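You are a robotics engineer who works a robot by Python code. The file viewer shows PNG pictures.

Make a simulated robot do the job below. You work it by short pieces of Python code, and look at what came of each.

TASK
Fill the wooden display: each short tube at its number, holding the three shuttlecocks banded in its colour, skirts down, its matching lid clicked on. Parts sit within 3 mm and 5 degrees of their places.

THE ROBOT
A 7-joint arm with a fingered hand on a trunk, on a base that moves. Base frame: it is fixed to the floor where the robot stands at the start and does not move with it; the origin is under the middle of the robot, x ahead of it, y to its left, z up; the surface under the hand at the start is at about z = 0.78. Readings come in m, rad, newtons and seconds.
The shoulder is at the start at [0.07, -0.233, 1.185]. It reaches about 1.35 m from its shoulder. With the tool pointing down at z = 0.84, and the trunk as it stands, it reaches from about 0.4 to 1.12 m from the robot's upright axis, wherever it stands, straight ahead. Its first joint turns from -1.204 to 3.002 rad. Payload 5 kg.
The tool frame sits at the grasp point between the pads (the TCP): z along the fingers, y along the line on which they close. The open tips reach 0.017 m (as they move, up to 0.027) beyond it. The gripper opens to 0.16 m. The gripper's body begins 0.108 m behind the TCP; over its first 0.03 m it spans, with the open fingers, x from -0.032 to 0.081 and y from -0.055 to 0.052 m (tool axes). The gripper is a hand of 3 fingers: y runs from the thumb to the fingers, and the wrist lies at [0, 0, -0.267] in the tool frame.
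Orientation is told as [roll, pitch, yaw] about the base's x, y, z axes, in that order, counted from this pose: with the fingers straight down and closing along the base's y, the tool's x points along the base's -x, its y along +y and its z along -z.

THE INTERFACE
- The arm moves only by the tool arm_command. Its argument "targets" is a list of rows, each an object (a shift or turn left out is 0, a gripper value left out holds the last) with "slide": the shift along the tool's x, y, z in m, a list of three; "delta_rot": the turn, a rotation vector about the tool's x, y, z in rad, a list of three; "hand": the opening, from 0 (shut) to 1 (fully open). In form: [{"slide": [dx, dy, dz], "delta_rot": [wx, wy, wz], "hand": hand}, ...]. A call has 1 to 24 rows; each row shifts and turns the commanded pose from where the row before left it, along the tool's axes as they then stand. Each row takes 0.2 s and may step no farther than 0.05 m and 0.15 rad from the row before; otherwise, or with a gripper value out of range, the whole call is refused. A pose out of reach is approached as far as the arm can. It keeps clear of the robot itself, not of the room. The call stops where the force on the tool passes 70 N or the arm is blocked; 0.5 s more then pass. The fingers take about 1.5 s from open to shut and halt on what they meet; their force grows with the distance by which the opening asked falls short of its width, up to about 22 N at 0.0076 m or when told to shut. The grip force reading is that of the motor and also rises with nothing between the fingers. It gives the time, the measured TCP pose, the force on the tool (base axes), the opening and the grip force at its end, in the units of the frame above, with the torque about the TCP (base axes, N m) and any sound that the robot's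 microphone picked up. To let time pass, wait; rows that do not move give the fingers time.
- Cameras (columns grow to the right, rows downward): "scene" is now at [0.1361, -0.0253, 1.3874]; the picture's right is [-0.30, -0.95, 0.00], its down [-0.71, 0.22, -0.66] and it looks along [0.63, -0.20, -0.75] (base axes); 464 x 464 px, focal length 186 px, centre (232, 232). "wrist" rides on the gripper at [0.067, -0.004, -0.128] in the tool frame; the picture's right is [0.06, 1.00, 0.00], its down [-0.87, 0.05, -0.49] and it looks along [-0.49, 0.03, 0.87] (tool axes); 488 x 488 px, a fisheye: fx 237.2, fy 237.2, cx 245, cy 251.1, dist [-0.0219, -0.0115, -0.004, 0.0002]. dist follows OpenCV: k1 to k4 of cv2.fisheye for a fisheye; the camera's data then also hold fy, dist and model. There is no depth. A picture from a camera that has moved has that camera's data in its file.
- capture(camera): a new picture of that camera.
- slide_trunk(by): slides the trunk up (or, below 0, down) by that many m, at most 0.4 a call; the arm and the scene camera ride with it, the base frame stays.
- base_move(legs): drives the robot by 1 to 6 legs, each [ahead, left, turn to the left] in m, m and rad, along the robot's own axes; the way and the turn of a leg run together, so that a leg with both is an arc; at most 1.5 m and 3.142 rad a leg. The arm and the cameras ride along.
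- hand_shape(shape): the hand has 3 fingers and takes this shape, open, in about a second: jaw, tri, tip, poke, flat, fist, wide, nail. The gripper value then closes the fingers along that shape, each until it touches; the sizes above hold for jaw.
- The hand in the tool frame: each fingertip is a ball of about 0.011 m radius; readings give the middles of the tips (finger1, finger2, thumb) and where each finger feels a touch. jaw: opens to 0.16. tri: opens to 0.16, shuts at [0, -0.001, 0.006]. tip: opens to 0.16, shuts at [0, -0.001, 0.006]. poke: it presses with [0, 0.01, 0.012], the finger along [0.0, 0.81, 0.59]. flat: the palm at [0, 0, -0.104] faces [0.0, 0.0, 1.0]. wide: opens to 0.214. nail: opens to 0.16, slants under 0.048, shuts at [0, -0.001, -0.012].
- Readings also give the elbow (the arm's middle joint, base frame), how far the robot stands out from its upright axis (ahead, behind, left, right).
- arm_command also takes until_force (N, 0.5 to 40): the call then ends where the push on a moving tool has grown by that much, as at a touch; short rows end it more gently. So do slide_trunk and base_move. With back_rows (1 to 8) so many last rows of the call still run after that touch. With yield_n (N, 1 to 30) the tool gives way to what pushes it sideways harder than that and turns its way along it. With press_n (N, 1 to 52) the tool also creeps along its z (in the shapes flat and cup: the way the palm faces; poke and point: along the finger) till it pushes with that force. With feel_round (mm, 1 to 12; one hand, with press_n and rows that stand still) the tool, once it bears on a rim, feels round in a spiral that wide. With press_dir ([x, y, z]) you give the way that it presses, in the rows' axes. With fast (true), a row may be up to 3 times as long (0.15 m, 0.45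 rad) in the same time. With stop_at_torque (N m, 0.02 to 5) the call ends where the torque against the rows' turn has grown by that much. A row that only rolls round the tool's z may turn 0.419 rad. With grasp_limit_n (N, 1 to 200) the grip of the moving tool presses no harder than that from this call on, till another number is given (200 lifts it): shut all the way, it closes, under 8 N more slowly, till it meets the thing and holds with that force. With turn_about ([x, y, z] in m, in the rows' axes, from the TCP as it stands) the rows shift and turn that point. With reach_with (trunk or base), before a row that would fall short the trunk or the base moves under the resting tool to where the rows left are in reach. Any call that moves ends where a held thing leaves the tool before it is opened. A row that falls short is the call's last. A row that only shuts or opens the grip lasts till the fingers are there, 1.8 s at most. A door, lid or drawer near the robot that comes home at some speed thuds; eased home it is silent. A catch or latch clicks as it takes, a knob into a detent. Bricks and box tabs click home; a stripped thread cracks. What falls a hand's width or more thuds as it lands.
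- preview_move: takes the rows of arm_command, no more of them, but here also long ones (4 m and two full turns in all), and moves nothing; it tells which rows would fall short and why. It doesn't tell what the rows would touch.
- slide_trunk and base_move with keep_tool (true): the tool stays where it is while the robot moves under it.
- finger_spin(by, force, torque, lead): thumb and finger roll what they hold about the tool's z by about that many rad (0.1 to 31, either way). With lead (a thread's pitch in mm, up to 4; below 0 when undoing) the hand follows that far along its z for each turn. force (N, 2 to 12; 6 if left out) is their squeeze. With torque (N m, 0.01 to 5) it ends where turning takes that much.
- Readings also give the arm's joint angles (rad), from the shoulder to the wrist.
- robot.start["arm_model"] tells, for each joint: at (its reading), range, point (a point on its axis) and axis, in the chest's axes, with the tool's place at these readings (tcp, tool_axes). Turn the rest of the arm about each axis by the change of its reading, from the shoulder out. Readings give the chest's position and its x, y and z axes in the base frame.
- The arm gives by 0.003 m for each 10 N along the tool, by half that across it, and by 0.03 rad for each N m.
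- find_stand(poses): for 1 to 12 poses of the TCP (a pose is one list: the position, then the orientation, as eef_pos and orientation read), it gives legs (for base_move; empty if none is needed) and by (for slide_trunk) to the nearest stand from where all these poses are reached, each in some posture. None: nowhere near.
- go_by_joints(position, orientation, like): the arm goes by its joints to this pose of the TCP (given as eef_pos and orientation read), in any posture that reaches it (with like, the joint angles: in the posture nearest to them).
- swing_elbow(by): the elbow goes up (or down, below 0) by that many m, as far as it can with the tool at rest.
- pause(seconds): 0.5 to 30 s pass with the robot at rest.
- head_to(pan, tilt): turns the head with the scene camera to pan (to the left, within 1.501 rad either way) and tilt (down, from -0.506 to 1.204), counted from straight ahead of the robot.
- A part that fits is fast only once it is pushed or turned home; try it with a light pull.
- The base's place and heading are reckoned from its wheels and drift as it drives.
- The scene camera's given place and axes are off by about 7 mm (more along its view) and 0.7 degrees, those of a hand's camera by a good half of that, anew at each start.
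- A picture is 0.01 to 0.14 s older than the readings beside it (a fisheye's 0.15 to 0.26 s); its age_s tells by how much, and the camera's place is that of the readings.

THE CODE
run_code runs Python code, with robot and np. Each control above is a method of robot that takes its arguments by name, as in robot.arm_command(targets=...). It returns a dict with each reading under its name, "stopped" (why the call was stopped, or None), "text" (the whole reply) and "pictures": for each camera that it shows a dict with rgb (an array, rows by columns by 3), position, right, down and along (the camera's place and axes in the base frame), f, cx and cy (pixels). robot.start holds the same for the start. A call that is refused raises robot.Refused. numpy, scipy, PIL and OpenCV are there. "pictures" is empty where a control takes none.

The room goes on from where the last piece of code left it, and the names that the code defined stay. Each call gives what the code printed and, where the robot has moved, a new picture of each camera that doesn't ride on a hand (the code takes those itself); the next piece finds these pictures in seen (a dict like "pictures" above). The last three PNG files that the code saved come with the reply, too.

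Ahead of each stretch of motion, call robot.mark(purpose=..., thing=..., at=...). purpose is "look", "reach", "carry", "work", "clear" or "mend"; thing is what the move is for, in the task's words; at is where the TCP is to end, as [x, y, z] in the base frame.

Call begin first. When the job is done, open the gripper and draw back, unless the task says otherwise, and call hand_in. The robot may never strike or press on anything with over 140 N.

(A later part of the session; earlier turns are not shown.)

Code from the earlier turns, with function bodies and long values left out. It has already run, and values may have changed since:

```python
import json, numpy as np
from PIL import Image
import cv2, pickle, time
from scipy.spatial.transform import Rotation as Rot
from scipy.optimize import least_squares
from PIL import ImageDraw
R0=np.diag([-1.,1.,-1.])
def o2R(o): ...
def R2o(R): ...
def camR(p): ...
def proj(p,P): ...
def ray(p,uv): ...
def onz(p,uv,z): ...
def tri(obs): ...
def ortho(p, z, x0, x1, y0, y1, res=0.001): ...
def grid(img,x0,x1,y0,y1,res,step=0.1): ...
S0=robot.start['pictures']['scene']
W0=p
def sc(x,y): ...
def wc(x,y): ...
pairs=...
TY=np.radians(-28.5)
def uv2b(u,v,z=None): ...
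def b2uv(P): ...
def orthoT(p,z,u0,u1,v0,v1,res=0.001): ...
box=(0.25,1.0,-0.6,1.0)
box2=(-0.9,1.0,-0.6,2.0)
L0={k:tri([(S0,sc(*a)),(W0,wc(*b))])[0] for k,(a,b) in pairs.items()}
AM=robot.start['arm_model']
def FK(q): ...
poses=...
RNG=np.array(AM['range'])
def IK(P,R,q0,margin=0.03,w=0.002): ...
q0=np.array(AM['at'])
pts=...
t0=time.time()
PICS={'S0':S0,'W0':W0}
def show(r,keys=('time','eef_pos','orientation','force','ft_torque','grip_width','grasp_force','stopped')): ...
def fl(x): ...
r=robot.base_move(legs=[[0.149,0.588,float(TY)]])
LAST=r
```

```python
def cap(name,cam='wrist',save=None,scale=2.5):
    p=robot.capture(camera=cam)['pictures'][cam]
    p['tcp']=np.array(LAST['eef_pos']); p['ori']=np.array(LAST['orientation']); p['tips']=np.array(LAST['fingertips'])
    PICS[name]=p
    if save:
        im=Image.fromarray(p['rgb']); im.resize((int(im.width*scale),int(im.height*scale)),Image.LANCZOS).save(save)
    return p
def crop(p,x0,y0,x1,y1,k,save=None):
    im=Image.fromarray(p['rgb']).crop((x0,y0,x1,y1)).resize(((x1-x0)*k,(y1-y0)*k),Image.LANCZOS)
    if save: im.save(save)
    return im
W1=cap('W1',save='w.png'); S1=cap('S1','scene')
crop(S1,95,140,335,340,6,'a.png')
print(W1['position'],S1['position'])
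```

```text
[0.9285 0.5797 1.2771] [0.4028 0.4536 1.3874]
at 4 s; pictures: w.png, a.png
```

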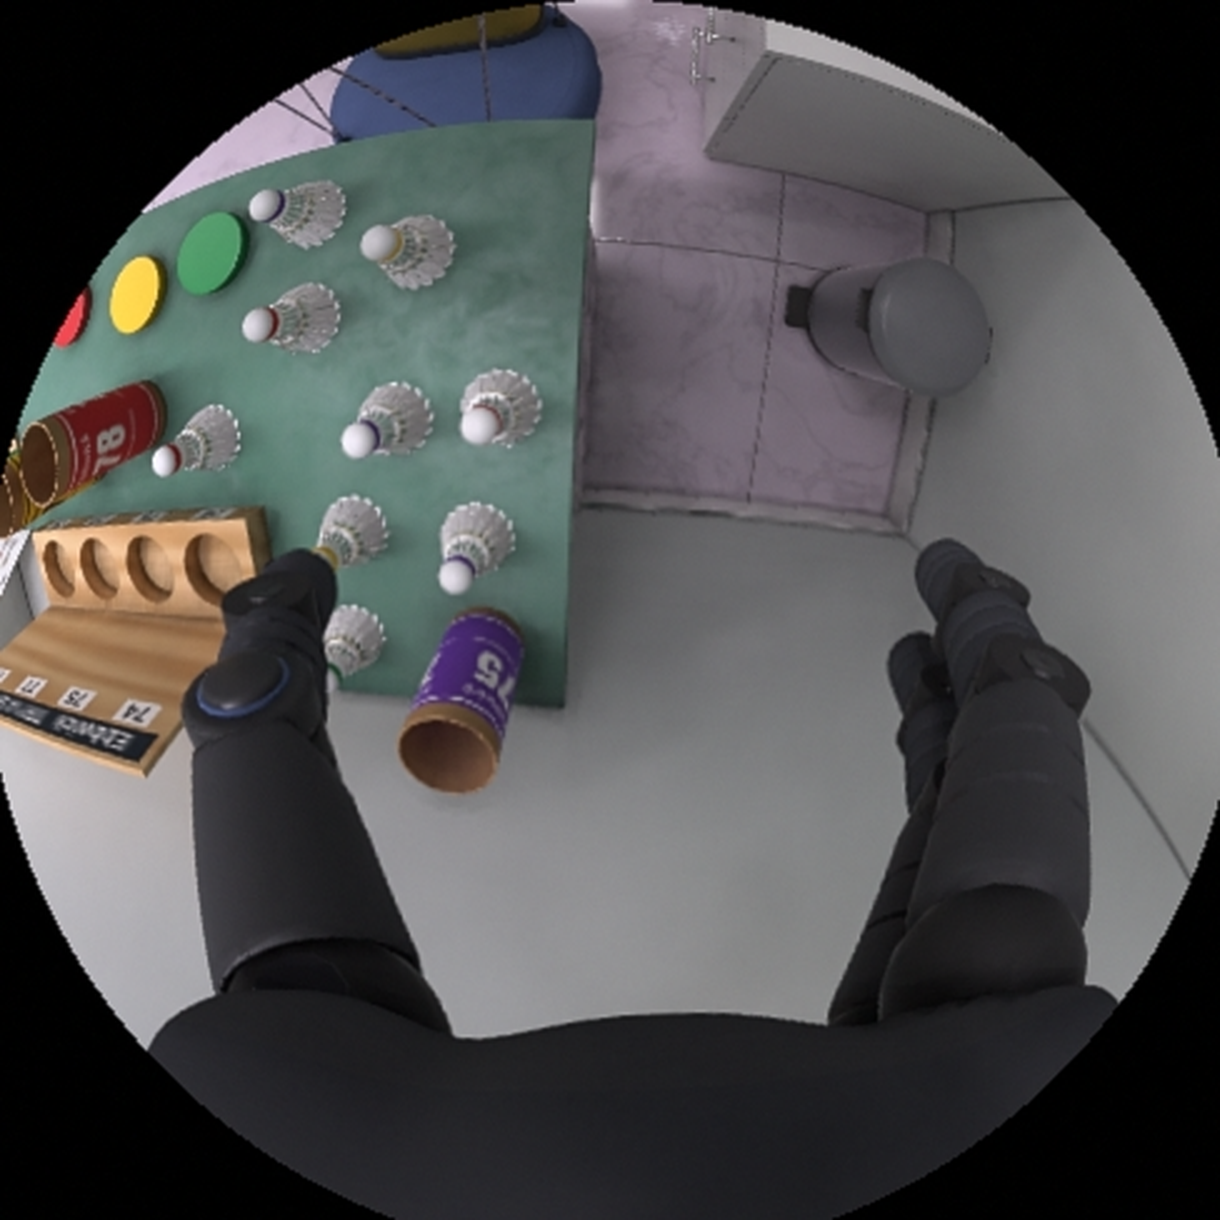

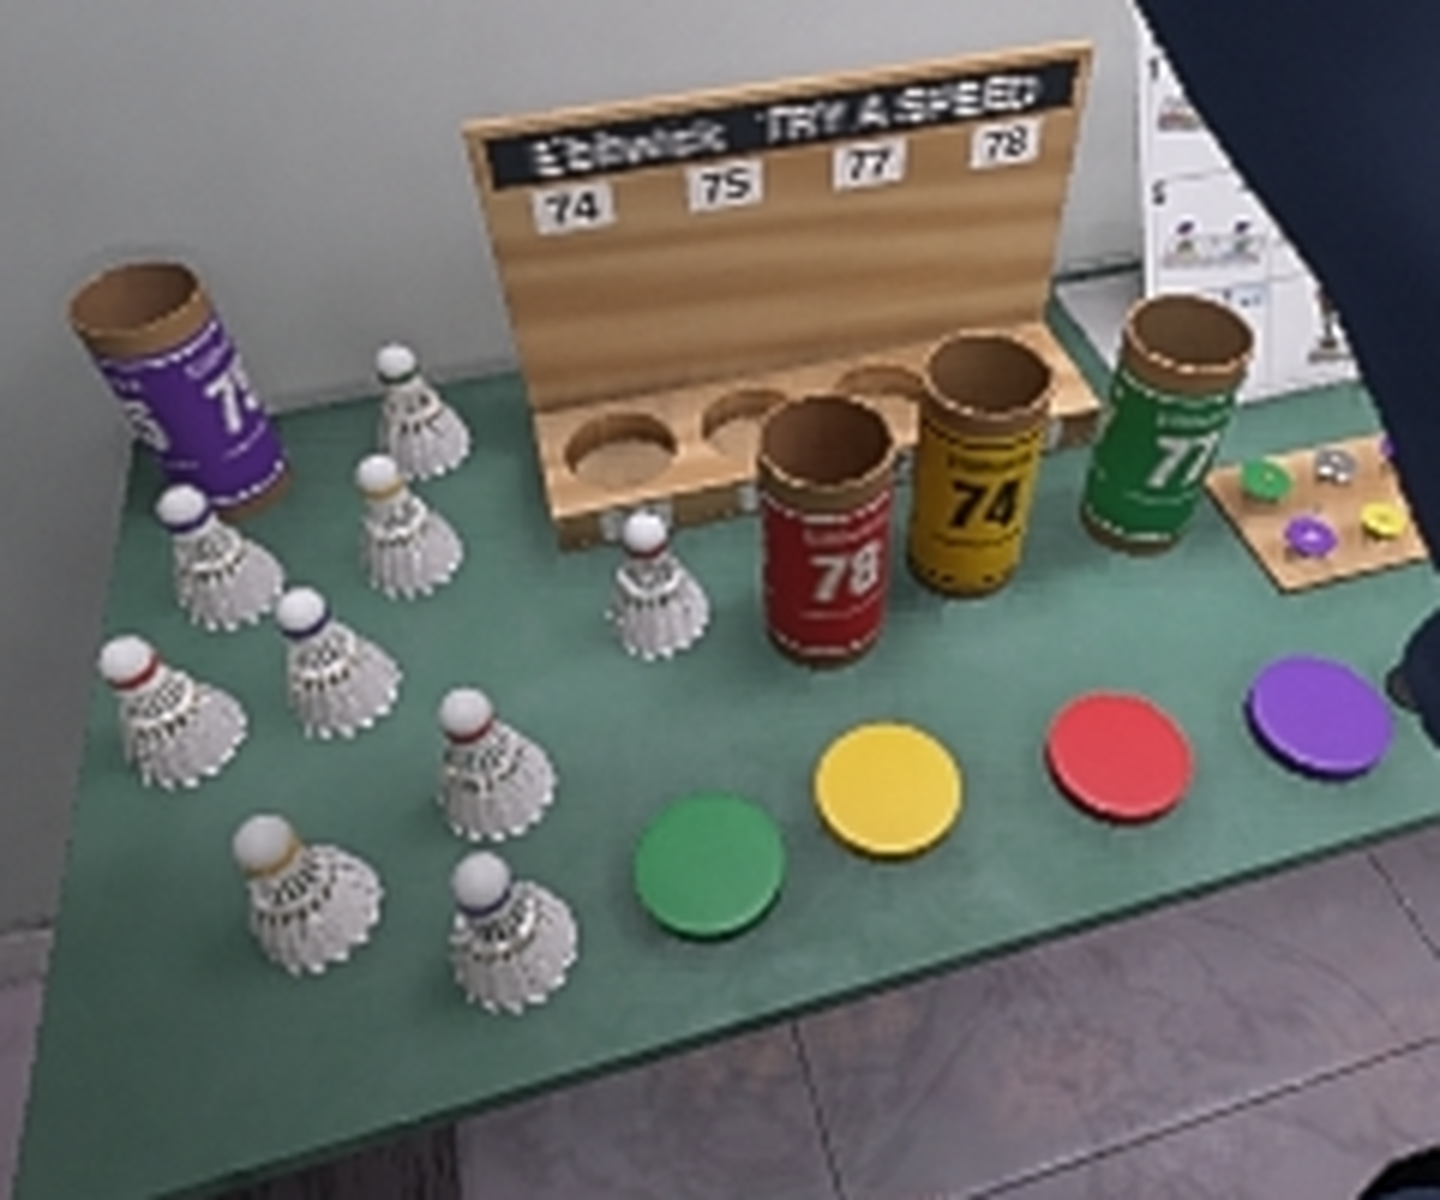

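```python
def s1(x,y): return np.array([95+(x+.5)/6-.5,140+(y+.5)/6-.5])
OBS=[]
for k,(a,b) in pairs.items():
    OBS+= [(k,'S0',sc(*a)),(k,'W0',wc(*b))]
for k,a in dict(P1=(481,879),Y1=(264,843),R1=(466,714),R2=(126,660),P2=(301,609),P3=(180,506),Y2=(376,474),G1=(395,362),R3=(646,531),lidG=(710,860),lidY=(888,787),lidR=(1120,755),lidP=(1321,714),tubeP=(136,298),tubeR=(826,440),tubeY=(986,372),tubeG=(1188,334),boardTL=(465,131),boardTR=(1092,46),s74=(622,449),baseFL=(556,520),baseBL=(531,412)).items(): OBS.append((k,'S1',s1(*a)))
for k,a in dict(P1=(265,206),Y1=(378,244),R1=(259,324),R2=(479,426),P2=(358,441),P3=(456,575),R3=(165,461),lidG=(210,253),lidY=(135,294),tubeP=(449,754),tubeR=(40,464),corner=(595,119),boardTL=(142,772),baseFL=(245,517)).items(): OBS.append((k,'W1',wc(*a)))
OBS+=[('tubeR','S0',sc(768,497)),('boardTL','S0',sc(668,150)),('s74','W0',wc(393,721)),('baseFL','W0',wc(461,711)),('baseBL','W0',wc(421,774)),('baseBL','S0',sc(772,425))]
def adj(p,x,drift=None):
    q=dict(p); R=camR(p); pos=p['position']+R@x[:3]; R=R@Rot.from_rotvec(x[3:6]).as_matrix()
    if drift is not None:
        Rz=Rot.from_euler('z',drift[2]).as_matrix(); pos=Rz@pos+np.r_[drift[:2],0]; R=Rz@R
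    q['position']=pos; q['right'],q['down'],q['along']=R.T; return q
names=sorted({o[0] for o in OBS})
X0=np.array([tri([(PICS[o[1]],o[2]) for o in OBS if o[0]==n])[0] for n in names])
def cams(x): return {'S0':adj(S0,x[:6],x[12:15]),'S1':adj(S1,x[:6]),'W0':adj(W0,x[6:12],x[12:15]),'W1':adj(W1,x[6:12])}
def f(x):
    C=cams(x); X=x[15:].reshape(-1,3)
    r_=[(proj(C[c],X[names.index(n)])-uv)/0.4 for n,c,uv in OBS]
    return np.r_[np.concatenate(r_),x[:3]/0.005,x[3:6]/0.008,x[6:9]/0.003,x[9:12]/0.005,x[12:15]/0.015]
sol=least_squares(f,np.r_[np.zeros(15),X0.ravel()],loss='soft_l1')
x=sol.x; print(x[:6],x[6:12],x[12:15]); print('rms px',np.sqrt(np.mean(sol.fun[:2*len(OBS)]**2))*0.4)
L1={n:x[15:].reshape(-1,3)[i] for i,n in enumerate(names)}
for n in names: print(n,b2uv(L1[n]))
C=cams(x); XS=x[:6].copy(); XW=x[6:12].copy(); DR=x[12:15].copy()
print('table back-left corner',b2uv(onz(C['W1'],wc(565,708),0.78)))
print('floor/wall',b2uv(onz(C['W1'],wc(580,487),0)),b2uv(onz(C['W1'],wc(890,515),0)), 'skirt top',b2uv(onz(C['W1'],wc(580,505),0.08)))
box=(0.3,1.0,0.1,1.0)
grid(orthoT(C['W1'],0.815,*box,0.0007),*box,0.0007).save('a.png')
```

```text
[ 0.0015 -0.0001  0.002  -0.0071 -0.0023 -0.0115] [ 0.0007  0.     -0.0005 -0.0085 -0.0042  0.0025] [ 0.0023 -0.0003 -0.0026]
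rms px 0.3382649306811174
G1 [0.8481 0.6992 0.861 ]
P1 [0.4214 0.6787 0.8589]
P2 [0.6262 0.7649 0.86  ]
P3 [0.7371 0.8388 0.8595]
R1 [0.5243 0.6772 0.8589]
R2 [0.6168 0.8611 0.8595]
R3 [0.6289 0.5558 0.8603]
Y1 [0.474  0.7823 0.859 ]
Y2 [0.732  0.7163 0.8595]
baseBL [0.8126 0.6074 0.8166]
baseFL [0.7033 0.6112 0.8132]
boardTL [0.8194 0.6077 1.0441]
boardTR [0.8191 0.1861 1.0451]
corner [0.3482 0.9266 0.7678]
lidG [0.4342 0.5638 0.7847]
lidP [0.4214 0.1664 0.7839]
lidR [0.432  0.304  0.7833]
lidY [0.4497 0.4497 0.7857]
s74 [0.7595 0.553  0.8132]
tubeG [0.6241 0.193  0.9406]
tubeP [0.8517 0.842  0.9424]
tubeR [0.5921 0.447  0.9437]
tubeY [0.6211 0.3333 0.9435]
table back-left corner [0.9239 0.9235 0.78  ]
floor/wall [0.9125 0.8989 0.    ] [0.9126 1.65   0.    ] skirt top [0.9291 0.9038 0.08  ]
at 4 s; pictures: a.png
```

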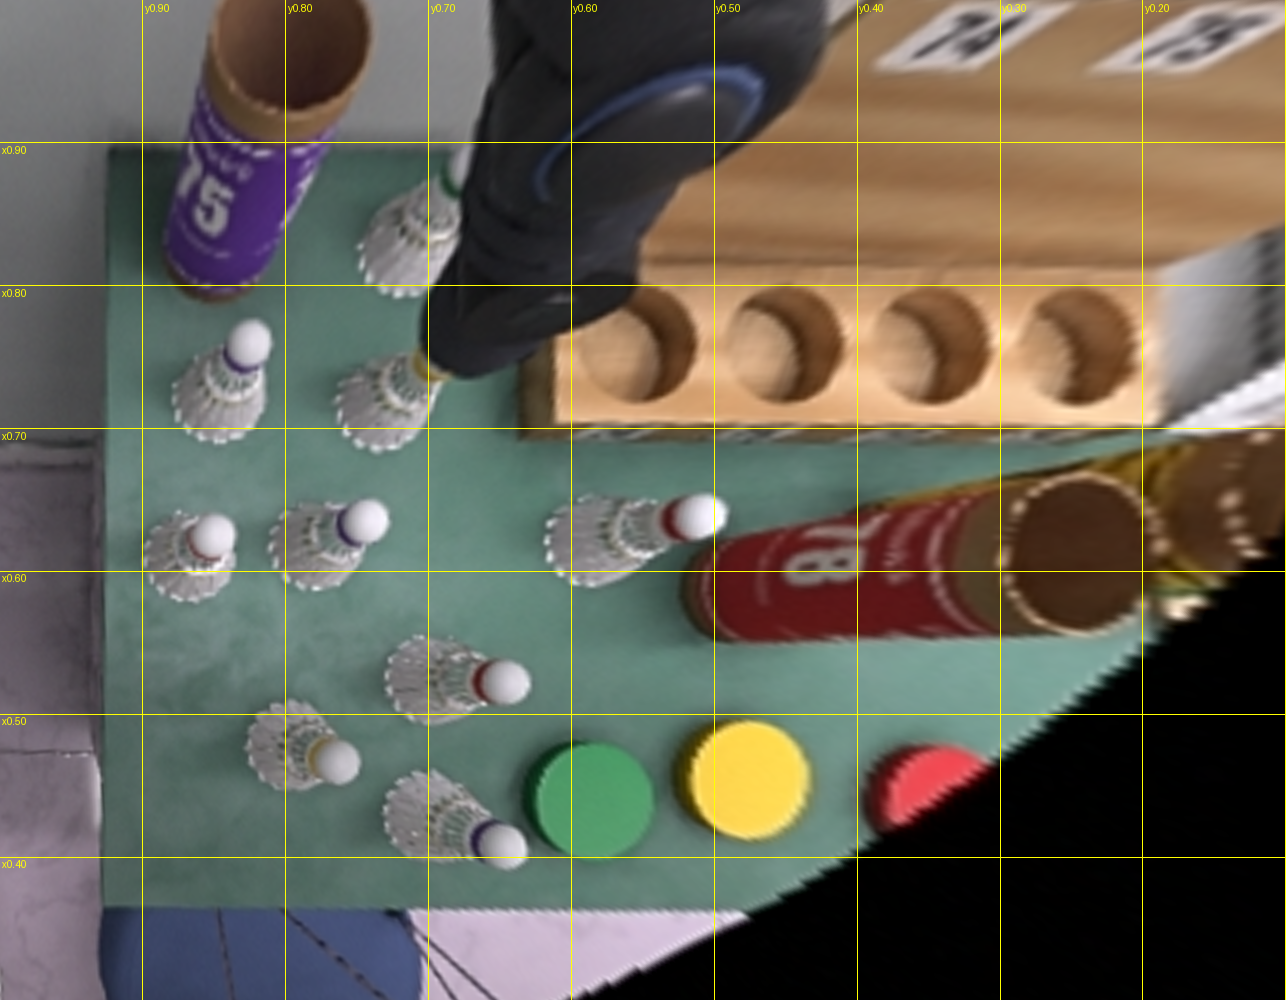

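```python
def unwrap(p,c,r_,z0,z1,a0=60,a1=300):
    A=np.radians(np.arange(a0,a1,0.5)); Z=np.arange(z1,z0,-0.0004)
    ZZ,AA=np.meshgrid(Z,A,indexing='ij')
    P=np.stack([c[0]+r_*np.cos(AA+TY),c[1]+r_*np.sin(AA+TY),ZZ],-1)
    uv=proj(p,P).astype(np.float32); img=cv2.remap(p['rgb'],uv[...,0],uv[...,1],cv2.INTER_CUBIC)
    d=p['position'][:2]-P[...,:2]; vis=(d[...,0]*np.cos(AA+TY)+d[...,1]*np.sin(AA+TY))>0
    img[~vis]=0
    im=Image.fromarray(img); dr=ImageDraw.Draw(im)
    for a in range(a0,a1,30):
        dr.line([((a-a0)*2,0),((a-a0)*2,im.height if a==180 else 25)],fill=(0,255,255)); dr.text(((a-a0)*2+2,2),str(a),fill=(0,255,255))
    return np.array(im)
rows=[np.hstack([unwrap(C[c],L1[t],0.0385,0.80,0.93) for t in('tubeP','tubeY','tubeG','tubeR')]) for c in('S0','S1','W0','W1')]
Image.fromarray(np.vstack(rows)).save('a.png')

def Rt(yaw_deg=0.,tilt_deg=0.):
    # tool orientation: yaw counted from the table's axes; tilt>0 leans the wrist toward the robot
    return Rot.from_euler('z',TY).as_matrix()@Rot.from_euler('y',-np.radians(tilt_deg)).as_matrix()@Rot.from_euler('z',np.radians(yaw_deg)).as_matrix()@R0
def meas(r=None):
    r=r or LAST; return np.array(r['eef_pos']),o2R(r['orientation'])
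def path_rows(P0,Ra,wps,R1=None,hand=None,vmax=0.048,blend=0.04,rot_span=(0.,1.),hand_from=0.,vend=None,vstart=None,nmin=1):
    """rows along a rounded polyline, speeds ramped at both ends"""
    pts=[np.array(P0,float)]+[np.array(w,float) for w in wps]
    poly=[pts[0]]
    for i in range(1,len(pts)-1):
        a,b,c=pts[i-1],pts[i],pts[i+1]
        bl=blend[i-1] if isinstance(blend,(list,tuple)) else blend
        la,lc=np.linalg.norm(a-b),np.linalg.norm(c-b)
        if la<1e-6 or lc<1e-6: continue
        da=min(bl,la*(0.95 if i==1 else 0.5)); dc=min(bl,lc*(0.95 if i==len(pts)-2 else 0.5))
        A=b+(a-b)/la*da; Cc=b+(c-b)/lc*dc
        for t in np.linspace(0,1,15): poly.append((1-t)**2*A+2*t*(1-t)*b+t*t*Cc)
    poly.append(pts[-1]); poly=np.array(poly)
    sl=np.r_[0,np.cumsum(np.linalg.norm(np.diff(poly,axis=0),axis=1))]; Ltot=sl[-1]
    R1=Ra if R1 is None else R1
    rv=Rot.from_matrix(Ra.T@R1).as_rotvec(); ang=np.linalg.norm(rv)
    vend=vend or vmax*0.3; vstart=vstart or vmax*0.4
    for n in range(nmin,200):
        i=np.arange(n); w=np.minimum(np.minimum(vstart*(1.6**i),vend*(1.6**(n-1-i))),vmax)
        if w.sum()<Ltot: continue
        fr=np.cumsum(w)/w.sum()
        g=np.clip((fr-rot_span[0])/(rot_span[1]-rot_span[0]),0,1)
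        if (np.diff(np.r_[0,g])*ang).max()<=0.145: break
    rows=[]; P=pts[0]; R=Ra
    for k in range(n):
        Pn=np.array([np.interp(fr[k]*Ltot,sl,poly[:,j]) for j in range(3)]); Rn=Ra@Rot.from_rotvec(rv*g[k]).as_matrix()
        row={'slide':fl(R.T@(Pn-P)),'delta_rot':fl(Rot.from_matrix(R.T@Rn).as_rotvec())}
        if hand is not None and fr[k]>=hand_from: row['hand']=float(hand)
        rows.append(row); P,R=Pn,Rn
    return rows,P,R
P_,R_=meas()
rows,_,_=path_rows(P_,R_,[uv2b(0.80,0.86,1.09),uv2b(0.845,0.843,1.01)],Rt(40),hand=0.7)
print(len(rows)); print(robot.preview_move(targets=rows)['text'])
```

```text
9
every row is in reach
fingertips at the last pose, as now bent (base frame): [[1.112, 0.424, 1.003], [1.142, 0.43, 1.004], [1.163, 0.248, 1.004]]
at 4 s; pictures: scene, a.png
```

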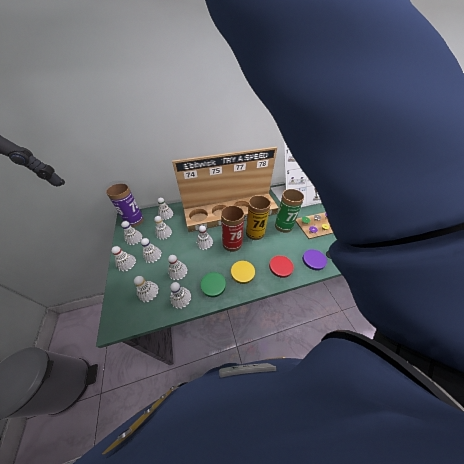

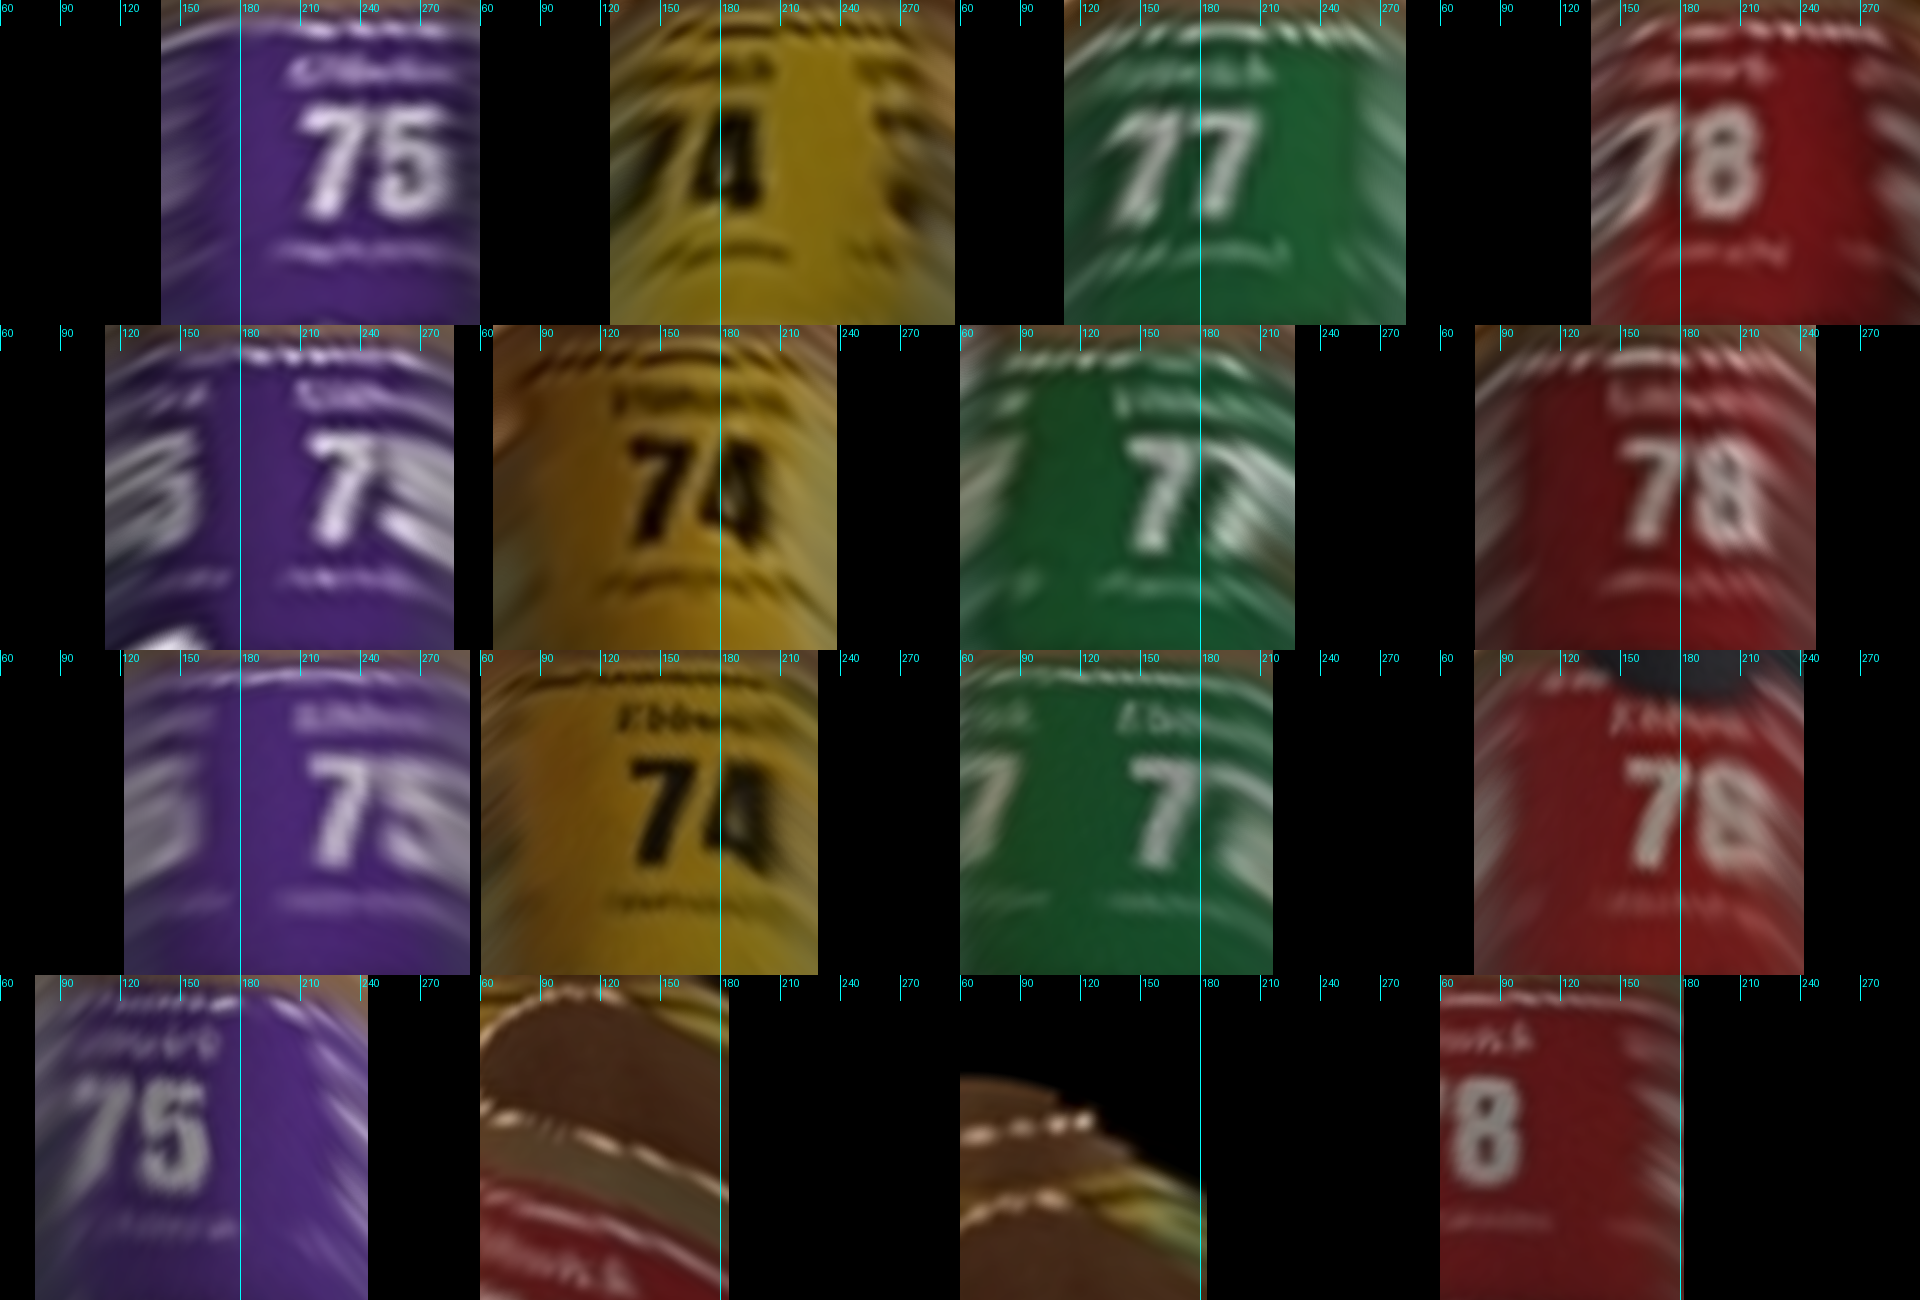

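```python
CMD=None
def run(rows,**kw):
    global LAST
    r=None
    for i in range(0,len(rows),24):
        r=robot.arm_command(targets=rows[i:i+24],**kw); LAST=r
        if r['stopped']: break
    return r
def st(r=None):
    r=r or LAST; P,R=meas(r)
    o=Rot.from_matrix(Rot.from_euler('z',-TY).as_matrix()@R@R0.T).as_euler('xyz',degrees=True)
    print('t=%.1f uvz'%r['time'],b2uv(P),'rpy',np.round(o,2),'F',r['force'],'w',r['grip_width'],'gf',r['grasp_force'],'stopped',r['stopped'])
    extra=[l for l in r['text'].split('\n') if not l.startswith(('time','eef_pos','orientation','force:','ft_torque','grip_width','grasp_force','shape','fingertips:','joint angles','elbow','trunk travel','robot x','stands out','chest','head pan'))]
    if extra: print('   ',' | '.join(extra))
def go(wps,R1=None,hand=None,pk={},**kw):
    P,R=meas()
    rows,Pe,Re=path_rows(P,R,[uv2b(*w) for w in wps],R1,hand,**pk)
    r=run(rows,**kw); st(r)
    Pm,Rm=meas(); print('    rows',len(rows),'err mm',np.round(b2uv(Pm-Pe)*1000,1),'deg',np.round(np.degrees(Rot.from_matrix(Rm@Re.T).as_rotvec()),2))
    return r
robot.mark(purpose='reach',thing='purple tube 75',at=fl(uv2b(0.851,0.842,0.93)))
LAST=robot.slide_trunk(by=0.2,keep_tool=True); st(); print(LAST['joint angles'],LAST['elbow'])
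r=go([(0.80,0.86,1.09),(0.845,0.843,1.0)],Rt(-30),hand=0.68,pk=dict(blend=0.1))
print(r['text'])
W2=cap('W2',save='w.png')
```

```text
t=7.2 uvz [0.6068 0.9575 1.1494] rpy [-0.06  0.06 -0.09] F [0.7, 1.1, 0.2] w 0.1598 gf 0.0 stopped None
[1.981, -0.206, -1.756, 1.557, -1.304, 0.403, 1.78] [0.759, 0.1988, 1.5949]
t=10.1 uvz [0.8436 0.8431 1.0017] rpy [ -0.11   0.29 -30.  ] F [1.0, 0.6, -0.5] w 0.1087 gf 0.0 stopped None
    joints allow a turn about the tool's z of: [1.222, -5.236]
    rows 9 err mm [-1.4  0.1  1.7] deg [0.18 0.25 0.  ]
time: 10.1
eef_pos: [1.1437, 0.3384, 1.0017]
orientation: [-0.002, 0.005, -1.021]
force: [1.0, 0.6, -0.5]
ft_torque: [0.01, -0.03, -0.03]
grip_width: 0.1087
grasp_force: 0.0
shape: jaw
fingertips: [[0.015, 0.0637, 0.0057], [-0.0146, 0.0636, 0.0055], [0.0002, -0.0659, 0.0053]]
joint angles: [1.787, -0.138, -2.023, 1.159, -1.206, 0.386, 1.841]
elbow: [0.7727, 0.1395, 1.484]
joints allow a turn about the tool's z of: [1.222, -5.236]
trunk travel left (down, up): [-0.775, 0.165]
robot x, y, heading: [0.297, 0.5413, -0.501]
stands out: [0.91, 0.28, 0.322, 0.312]
chest position: [0.303, 0.5376, 1.3837]
chest axes: [[0.8775, -0.4796, -0.0055], [0.4796, 0.8775, 0.0005], [0.0046, -0.0031, 1.0]]
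head pan, tilt: [-0.304, 0.841]
at 10 s; pictures: scene, w.png
```

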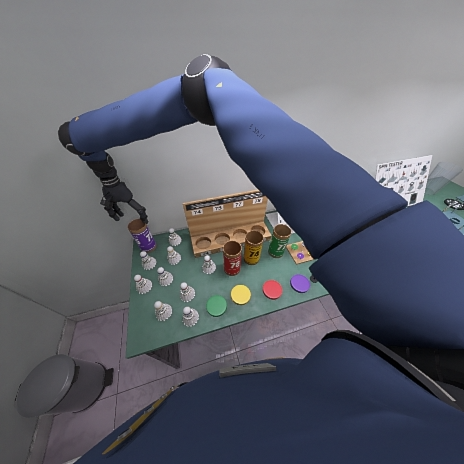

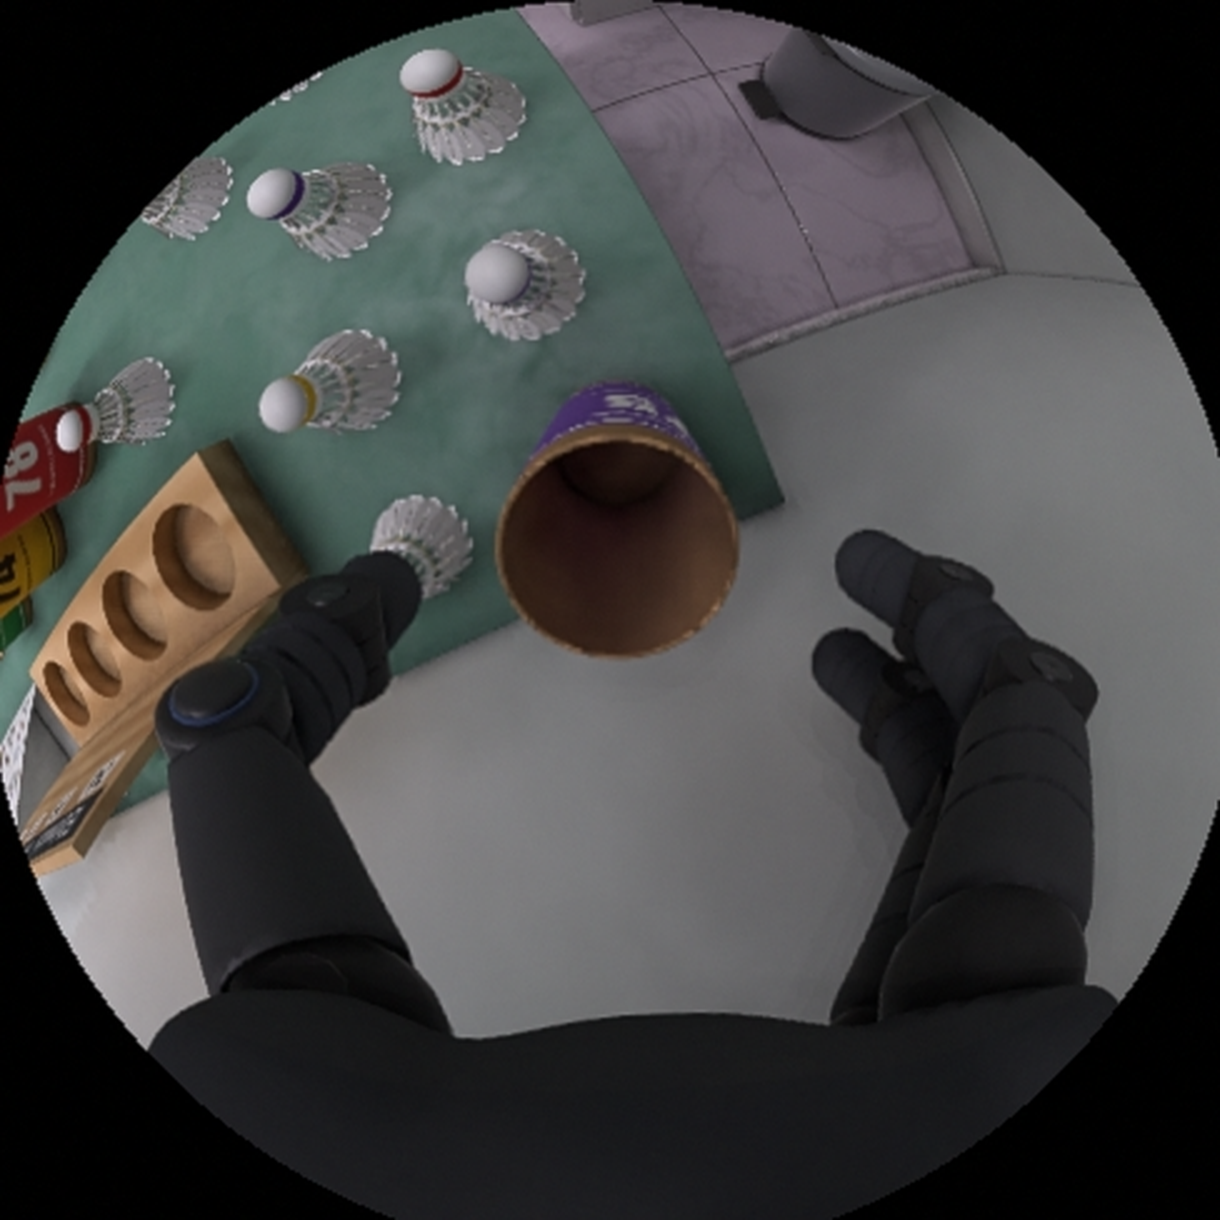

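```python
from scipy.ndimage import map_coordinates, gaussian_filter
def W(name): return adj(PICS[name],XW)
def zoomT(p,z,uc,vc,half=0.06,res=0.0002,circles=(),gain=1.0):
    img=orthoT(p,z,uc-half,uc+half,vc-half,vc+half,res)
    im=Image.fromarray(np.clip(img*gain,0,255).astype(np.uint8)); d=ImageDraw.Draw(im)
    for (u,v,rr) in circles:
        cx,cy=(vc+half-v)/res,(uc+half-u)/res
        for a in np.radians(np.arange(0,360,6)):
            x_,y_=cx+rr/res*np.cos(a),cy+rr/res*np.sin(a); d.ellipse([x_-1,y_-1,x_+1,y_+1],fill=(0,255,255))
        d.line([cx-6,cy,cx+6,cy],fill=(0,255,255)); d.line([cx,cy-6,cx,cy+6],fill=(0,255,255))
    return im
def hcat(ims):
    H=max(i.height for i in ims); o=Image.new('RGB',(sum(i.width for i in ims),H)); x_=0
    for i in ims: o.paste(i,(x_,0)); x_+=i.width
    return o
hcat([zoomT(W(n),0.9425,0.8517,0.842,circles=[(0.8517,0.842,0.0385)],gain=1.5) for n in('W1','W2')]).save('a.png')
p=W('W2')
print('table corner',b2uv(onz(p,wc(784,501),0.775)),'back edge',b2uv(onz(p,wc(450,648),0.775)))
print('floor/skirt',b2uv(onz(p,wc(728,350),0)),b2uv(onz(p,wc(975,266),0)))
print('corner tri',b2uv(tri([(W('W1'),wc(565,708)),(p,wc(784,501))])[0]))
# finger shape in the tool frame
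def toolcam(p):
    R=o2R(p['ori']); q=dict(p); q['position']=R.T@(p['position']-p['tcp']); q['right'],q['down'],q['along']=(R.T@camR(p)).T; return q
tc=toolcam(p); print(tc['position'],tc['along'])
def onx(q,uv,x):
    d=ray(q,uv); return q['position']+d*(x-q['position'][0])/d[0]
print('thumb DIP',onx(tc,wc(322,597),0.011),'PIP',onx(tc,wc(213,690),0.013))
print('f1 DIP',onx(tc,wc(955,570),0.025),'PIP',onx(tc,wc(1043,660),0.027))
im=Image.fromarray(np.clip(p['rgb']*2.2,0,255).astype(np.uint8)).resize((1464,1464),Image.LANCZOS); d=ImageDraw.Draw(im)
def sphere_outline(q,c,rr,n=60):
    v=c-q['position']; D=np.linalg.norm(v); v=v/D; a=np.cross(v,[0.3,0.5,0.8]); a/=np.linalg.norm(a); b=np.cross(v,a)
    t=np.linspace(0,2*np.pi,n,endpoint=False); s_=rr/D
    return proj(q,q['position']+np.sqrt(1-s_*s_)*v+s_*(np.outer(np.cos(t),a)+np.outer(np.sin(t),b)))
for t in p['tips']:
    for uv in sphere_outline(tc,t,0.011): x_,y_=(uv+.5)*3-.5; d.ellipse([x_-1,y_-1,x_+1,y_+1],fill=(0,255,255))
im.crop((150,550,1400,1250)).save('b.png')
```

```text
table corner [0.9268 0.9214 0.775 ] back edge [0.9233 0.6691 0.775 ]
floor/skirt [0.9165 1.0412 0.    ] [0.9178 1.6421 0.    ]
corner tri [0.9277 0.9224 0.7743]
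[ 0.0696 -0.0044 -0.1272] [-0.4993  0.0264  0.866 ]
thumb DIP [ 0.011  -0.0674 -0.0179] PIP [ 0.013  -0.0724 -0.0579]
f1 DIP [ 0.025   0.0789 -0.014 ] PIP [ 0.027   0.0746 -0.0568]
at 10 s; pictures: a.png, b.png
```

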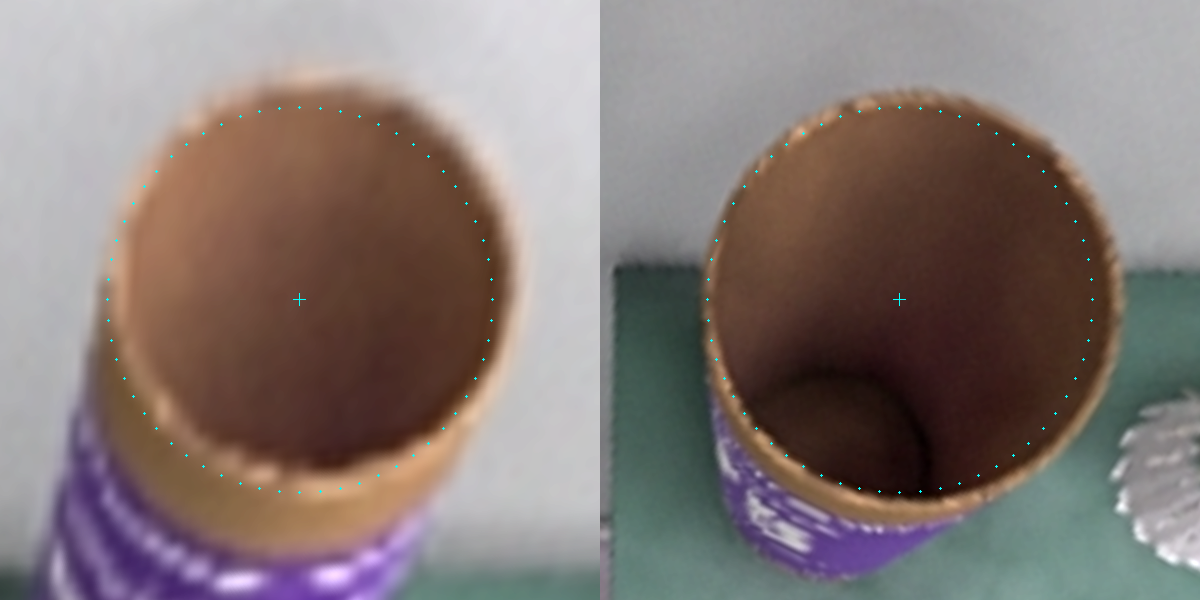

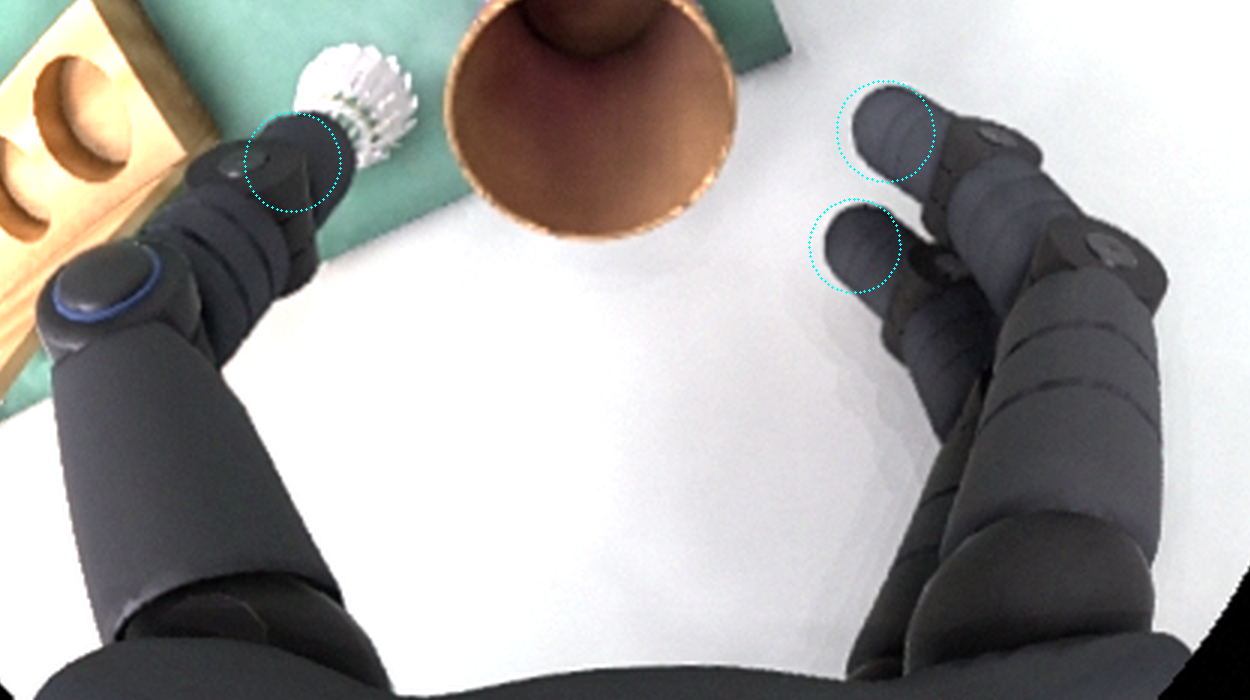

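```python
W0['tcp']=np.array(robot.start['eef_pos']); W0['ori']=np.array(robot.start['orientation']); W0['tips']=np.array(robot.start['fingertips'])
for n in('W0','W1','W2'):
    t=toolcam(PICS[n]); print(n,t['position'],t['right'],t['along'])
def edge_search(img,uv,nrm,rng=3.0,pol=0,sig=0.6):
    """sub-pixel edge along the normals; img HxWxC float; pol=+1: brighter outward, -1: darker outward, 0: any"""
    s=np.arange(-rng-1,rng+1.01,0.1); Pp=uv[:,None,:]+s[None,:,None]*nrm[:,None,:]
    prof=np.stack([map_coordinates(img[...,c],[Pp[...,1],Pp[...,0]],order=3,mode='nearest') for c in range(img.shape[2])],-1)
    from scipy.ndimage import gaussian_filter1d
    g=gaussian_filter1d(prof,sig*10,axis=1,order=1)*10
    m=np.linalg.norm(g,axis=-1) if pol==0 else pol*g.mean(-1)*np.sqrt(img.shape[2])
    m=m[:,10:-10]; s=s[10:-10]; k=m.argmax(1); ok=(k>0)&(k<len(s)-1)
    return uv+s[k][:,None]*nrm, m[np.arange(len(k)),k]*ok
def normals(uv):
    t=np.roll(uv,-1,0)-np.roll(uv,1,0); n=np.stack([t[:,1],-t[:,0]],1); n/=np.linalg.norm(n,axis=1,keepdims=True)
    return n*np.sign(np.sum(n*(uv-uv.mean(0))))
def circ3(c,rr,n=90):
    t=np.linspace(0,2*np.pi,n,endpoint=False); return c+rr*np.stack([np.cos(t),np.sin(t),0*t],1)
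def cork_edges(p,c,rr=0.0132,rng=3.0,zmin=0.1):
    q=p; uv=sphere_outline(q,c,rr,48); d=ray(q,uv)
    T=q['position']+d*((c-q['position'])@d.T)[:,None]; up=(T[:,2]-c[2])/rr
    e,m=edge_search(p['rgb'].astype(float),uv,normals(uv),rng,pol=-1)
    ok=(up>zmin)&(m>8); return e[ok]
def sph_res(q,c,rr,e):
    d=ray(q,e); v=c-q['position']; D=np.linalg.norm(v)
    return (np.arccos(np.clip(d@v/D,-1,1))-np.arcsin(rr/D))*q['f']
def circ_res(q,c,rr,e):
    X=onz(q,e,c[2]); d=X-c; n=np.linalg.norm(d[:,:2],axis=1); Y=c+d*(rr/n)[:,None]
    a=proj(q,Y); tg=proj(q,Y+1e-3*np.cross([0,0,1.],d/n[:,None]))-a; tg/=np.linalg.norm(tg,axis=1,keepdims=True)
    dd=e-a; return np.sign(n-rr)*np.abs(dd[:,0]*tg[:,1]-dd[:,1]*tg[:,0])
def overlay(p,sets,box=None,k=3,gain=1.0,save=None):
    box=box or (0,0,p['rgb'].shape[1],p['rgb'].shape[0])
    im=Image.fromarray(np.clip(p['rgb']*gain,0,255).astype(np.uint8)).crop(box); im=im.resize((im.width*k,im.height*k),Image.BICUBIC); d=ImageDraw.Draw(im)
    for e,col in sets:
        for uv in np.atleast_2d(e):
            x_,y_=(uv-box[:2]+.5)*k-.5; d.ellipse([x_-1,y_-1,x_+1,y_+1],fill=col)
    if save: im.save(save)
    return im
hcat([crop(W2,160,10,250,100,7),crop(W2,90,120,180,210,7)]).save('a.png')
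Image.fromarray(np.clip(W2['rgb']*2.5,0,255).astype(np.uint8)).crop((100,195,400,305)).resize((1800,660),Image.BICUBIC).save('b.png')
```

```text
W0 [ 0.069  -0.0033 -0.1268] [ 0.0609  0.9981 -0.0001] [-0.4922  0.0301  0.8699]
W1 [ 0.0665 -0.0053 -0.1259] [ 0.0653  0.9979 -0.0022] [-0.49    0.0339  0.8711]
W2 [ 0.0694 -0.005  -0.1267] [ 0.0609  0.9981 -0.0002] [-0.4916  0.0302  0.8703]
at 10 s; pictures: a.png, b.png
```

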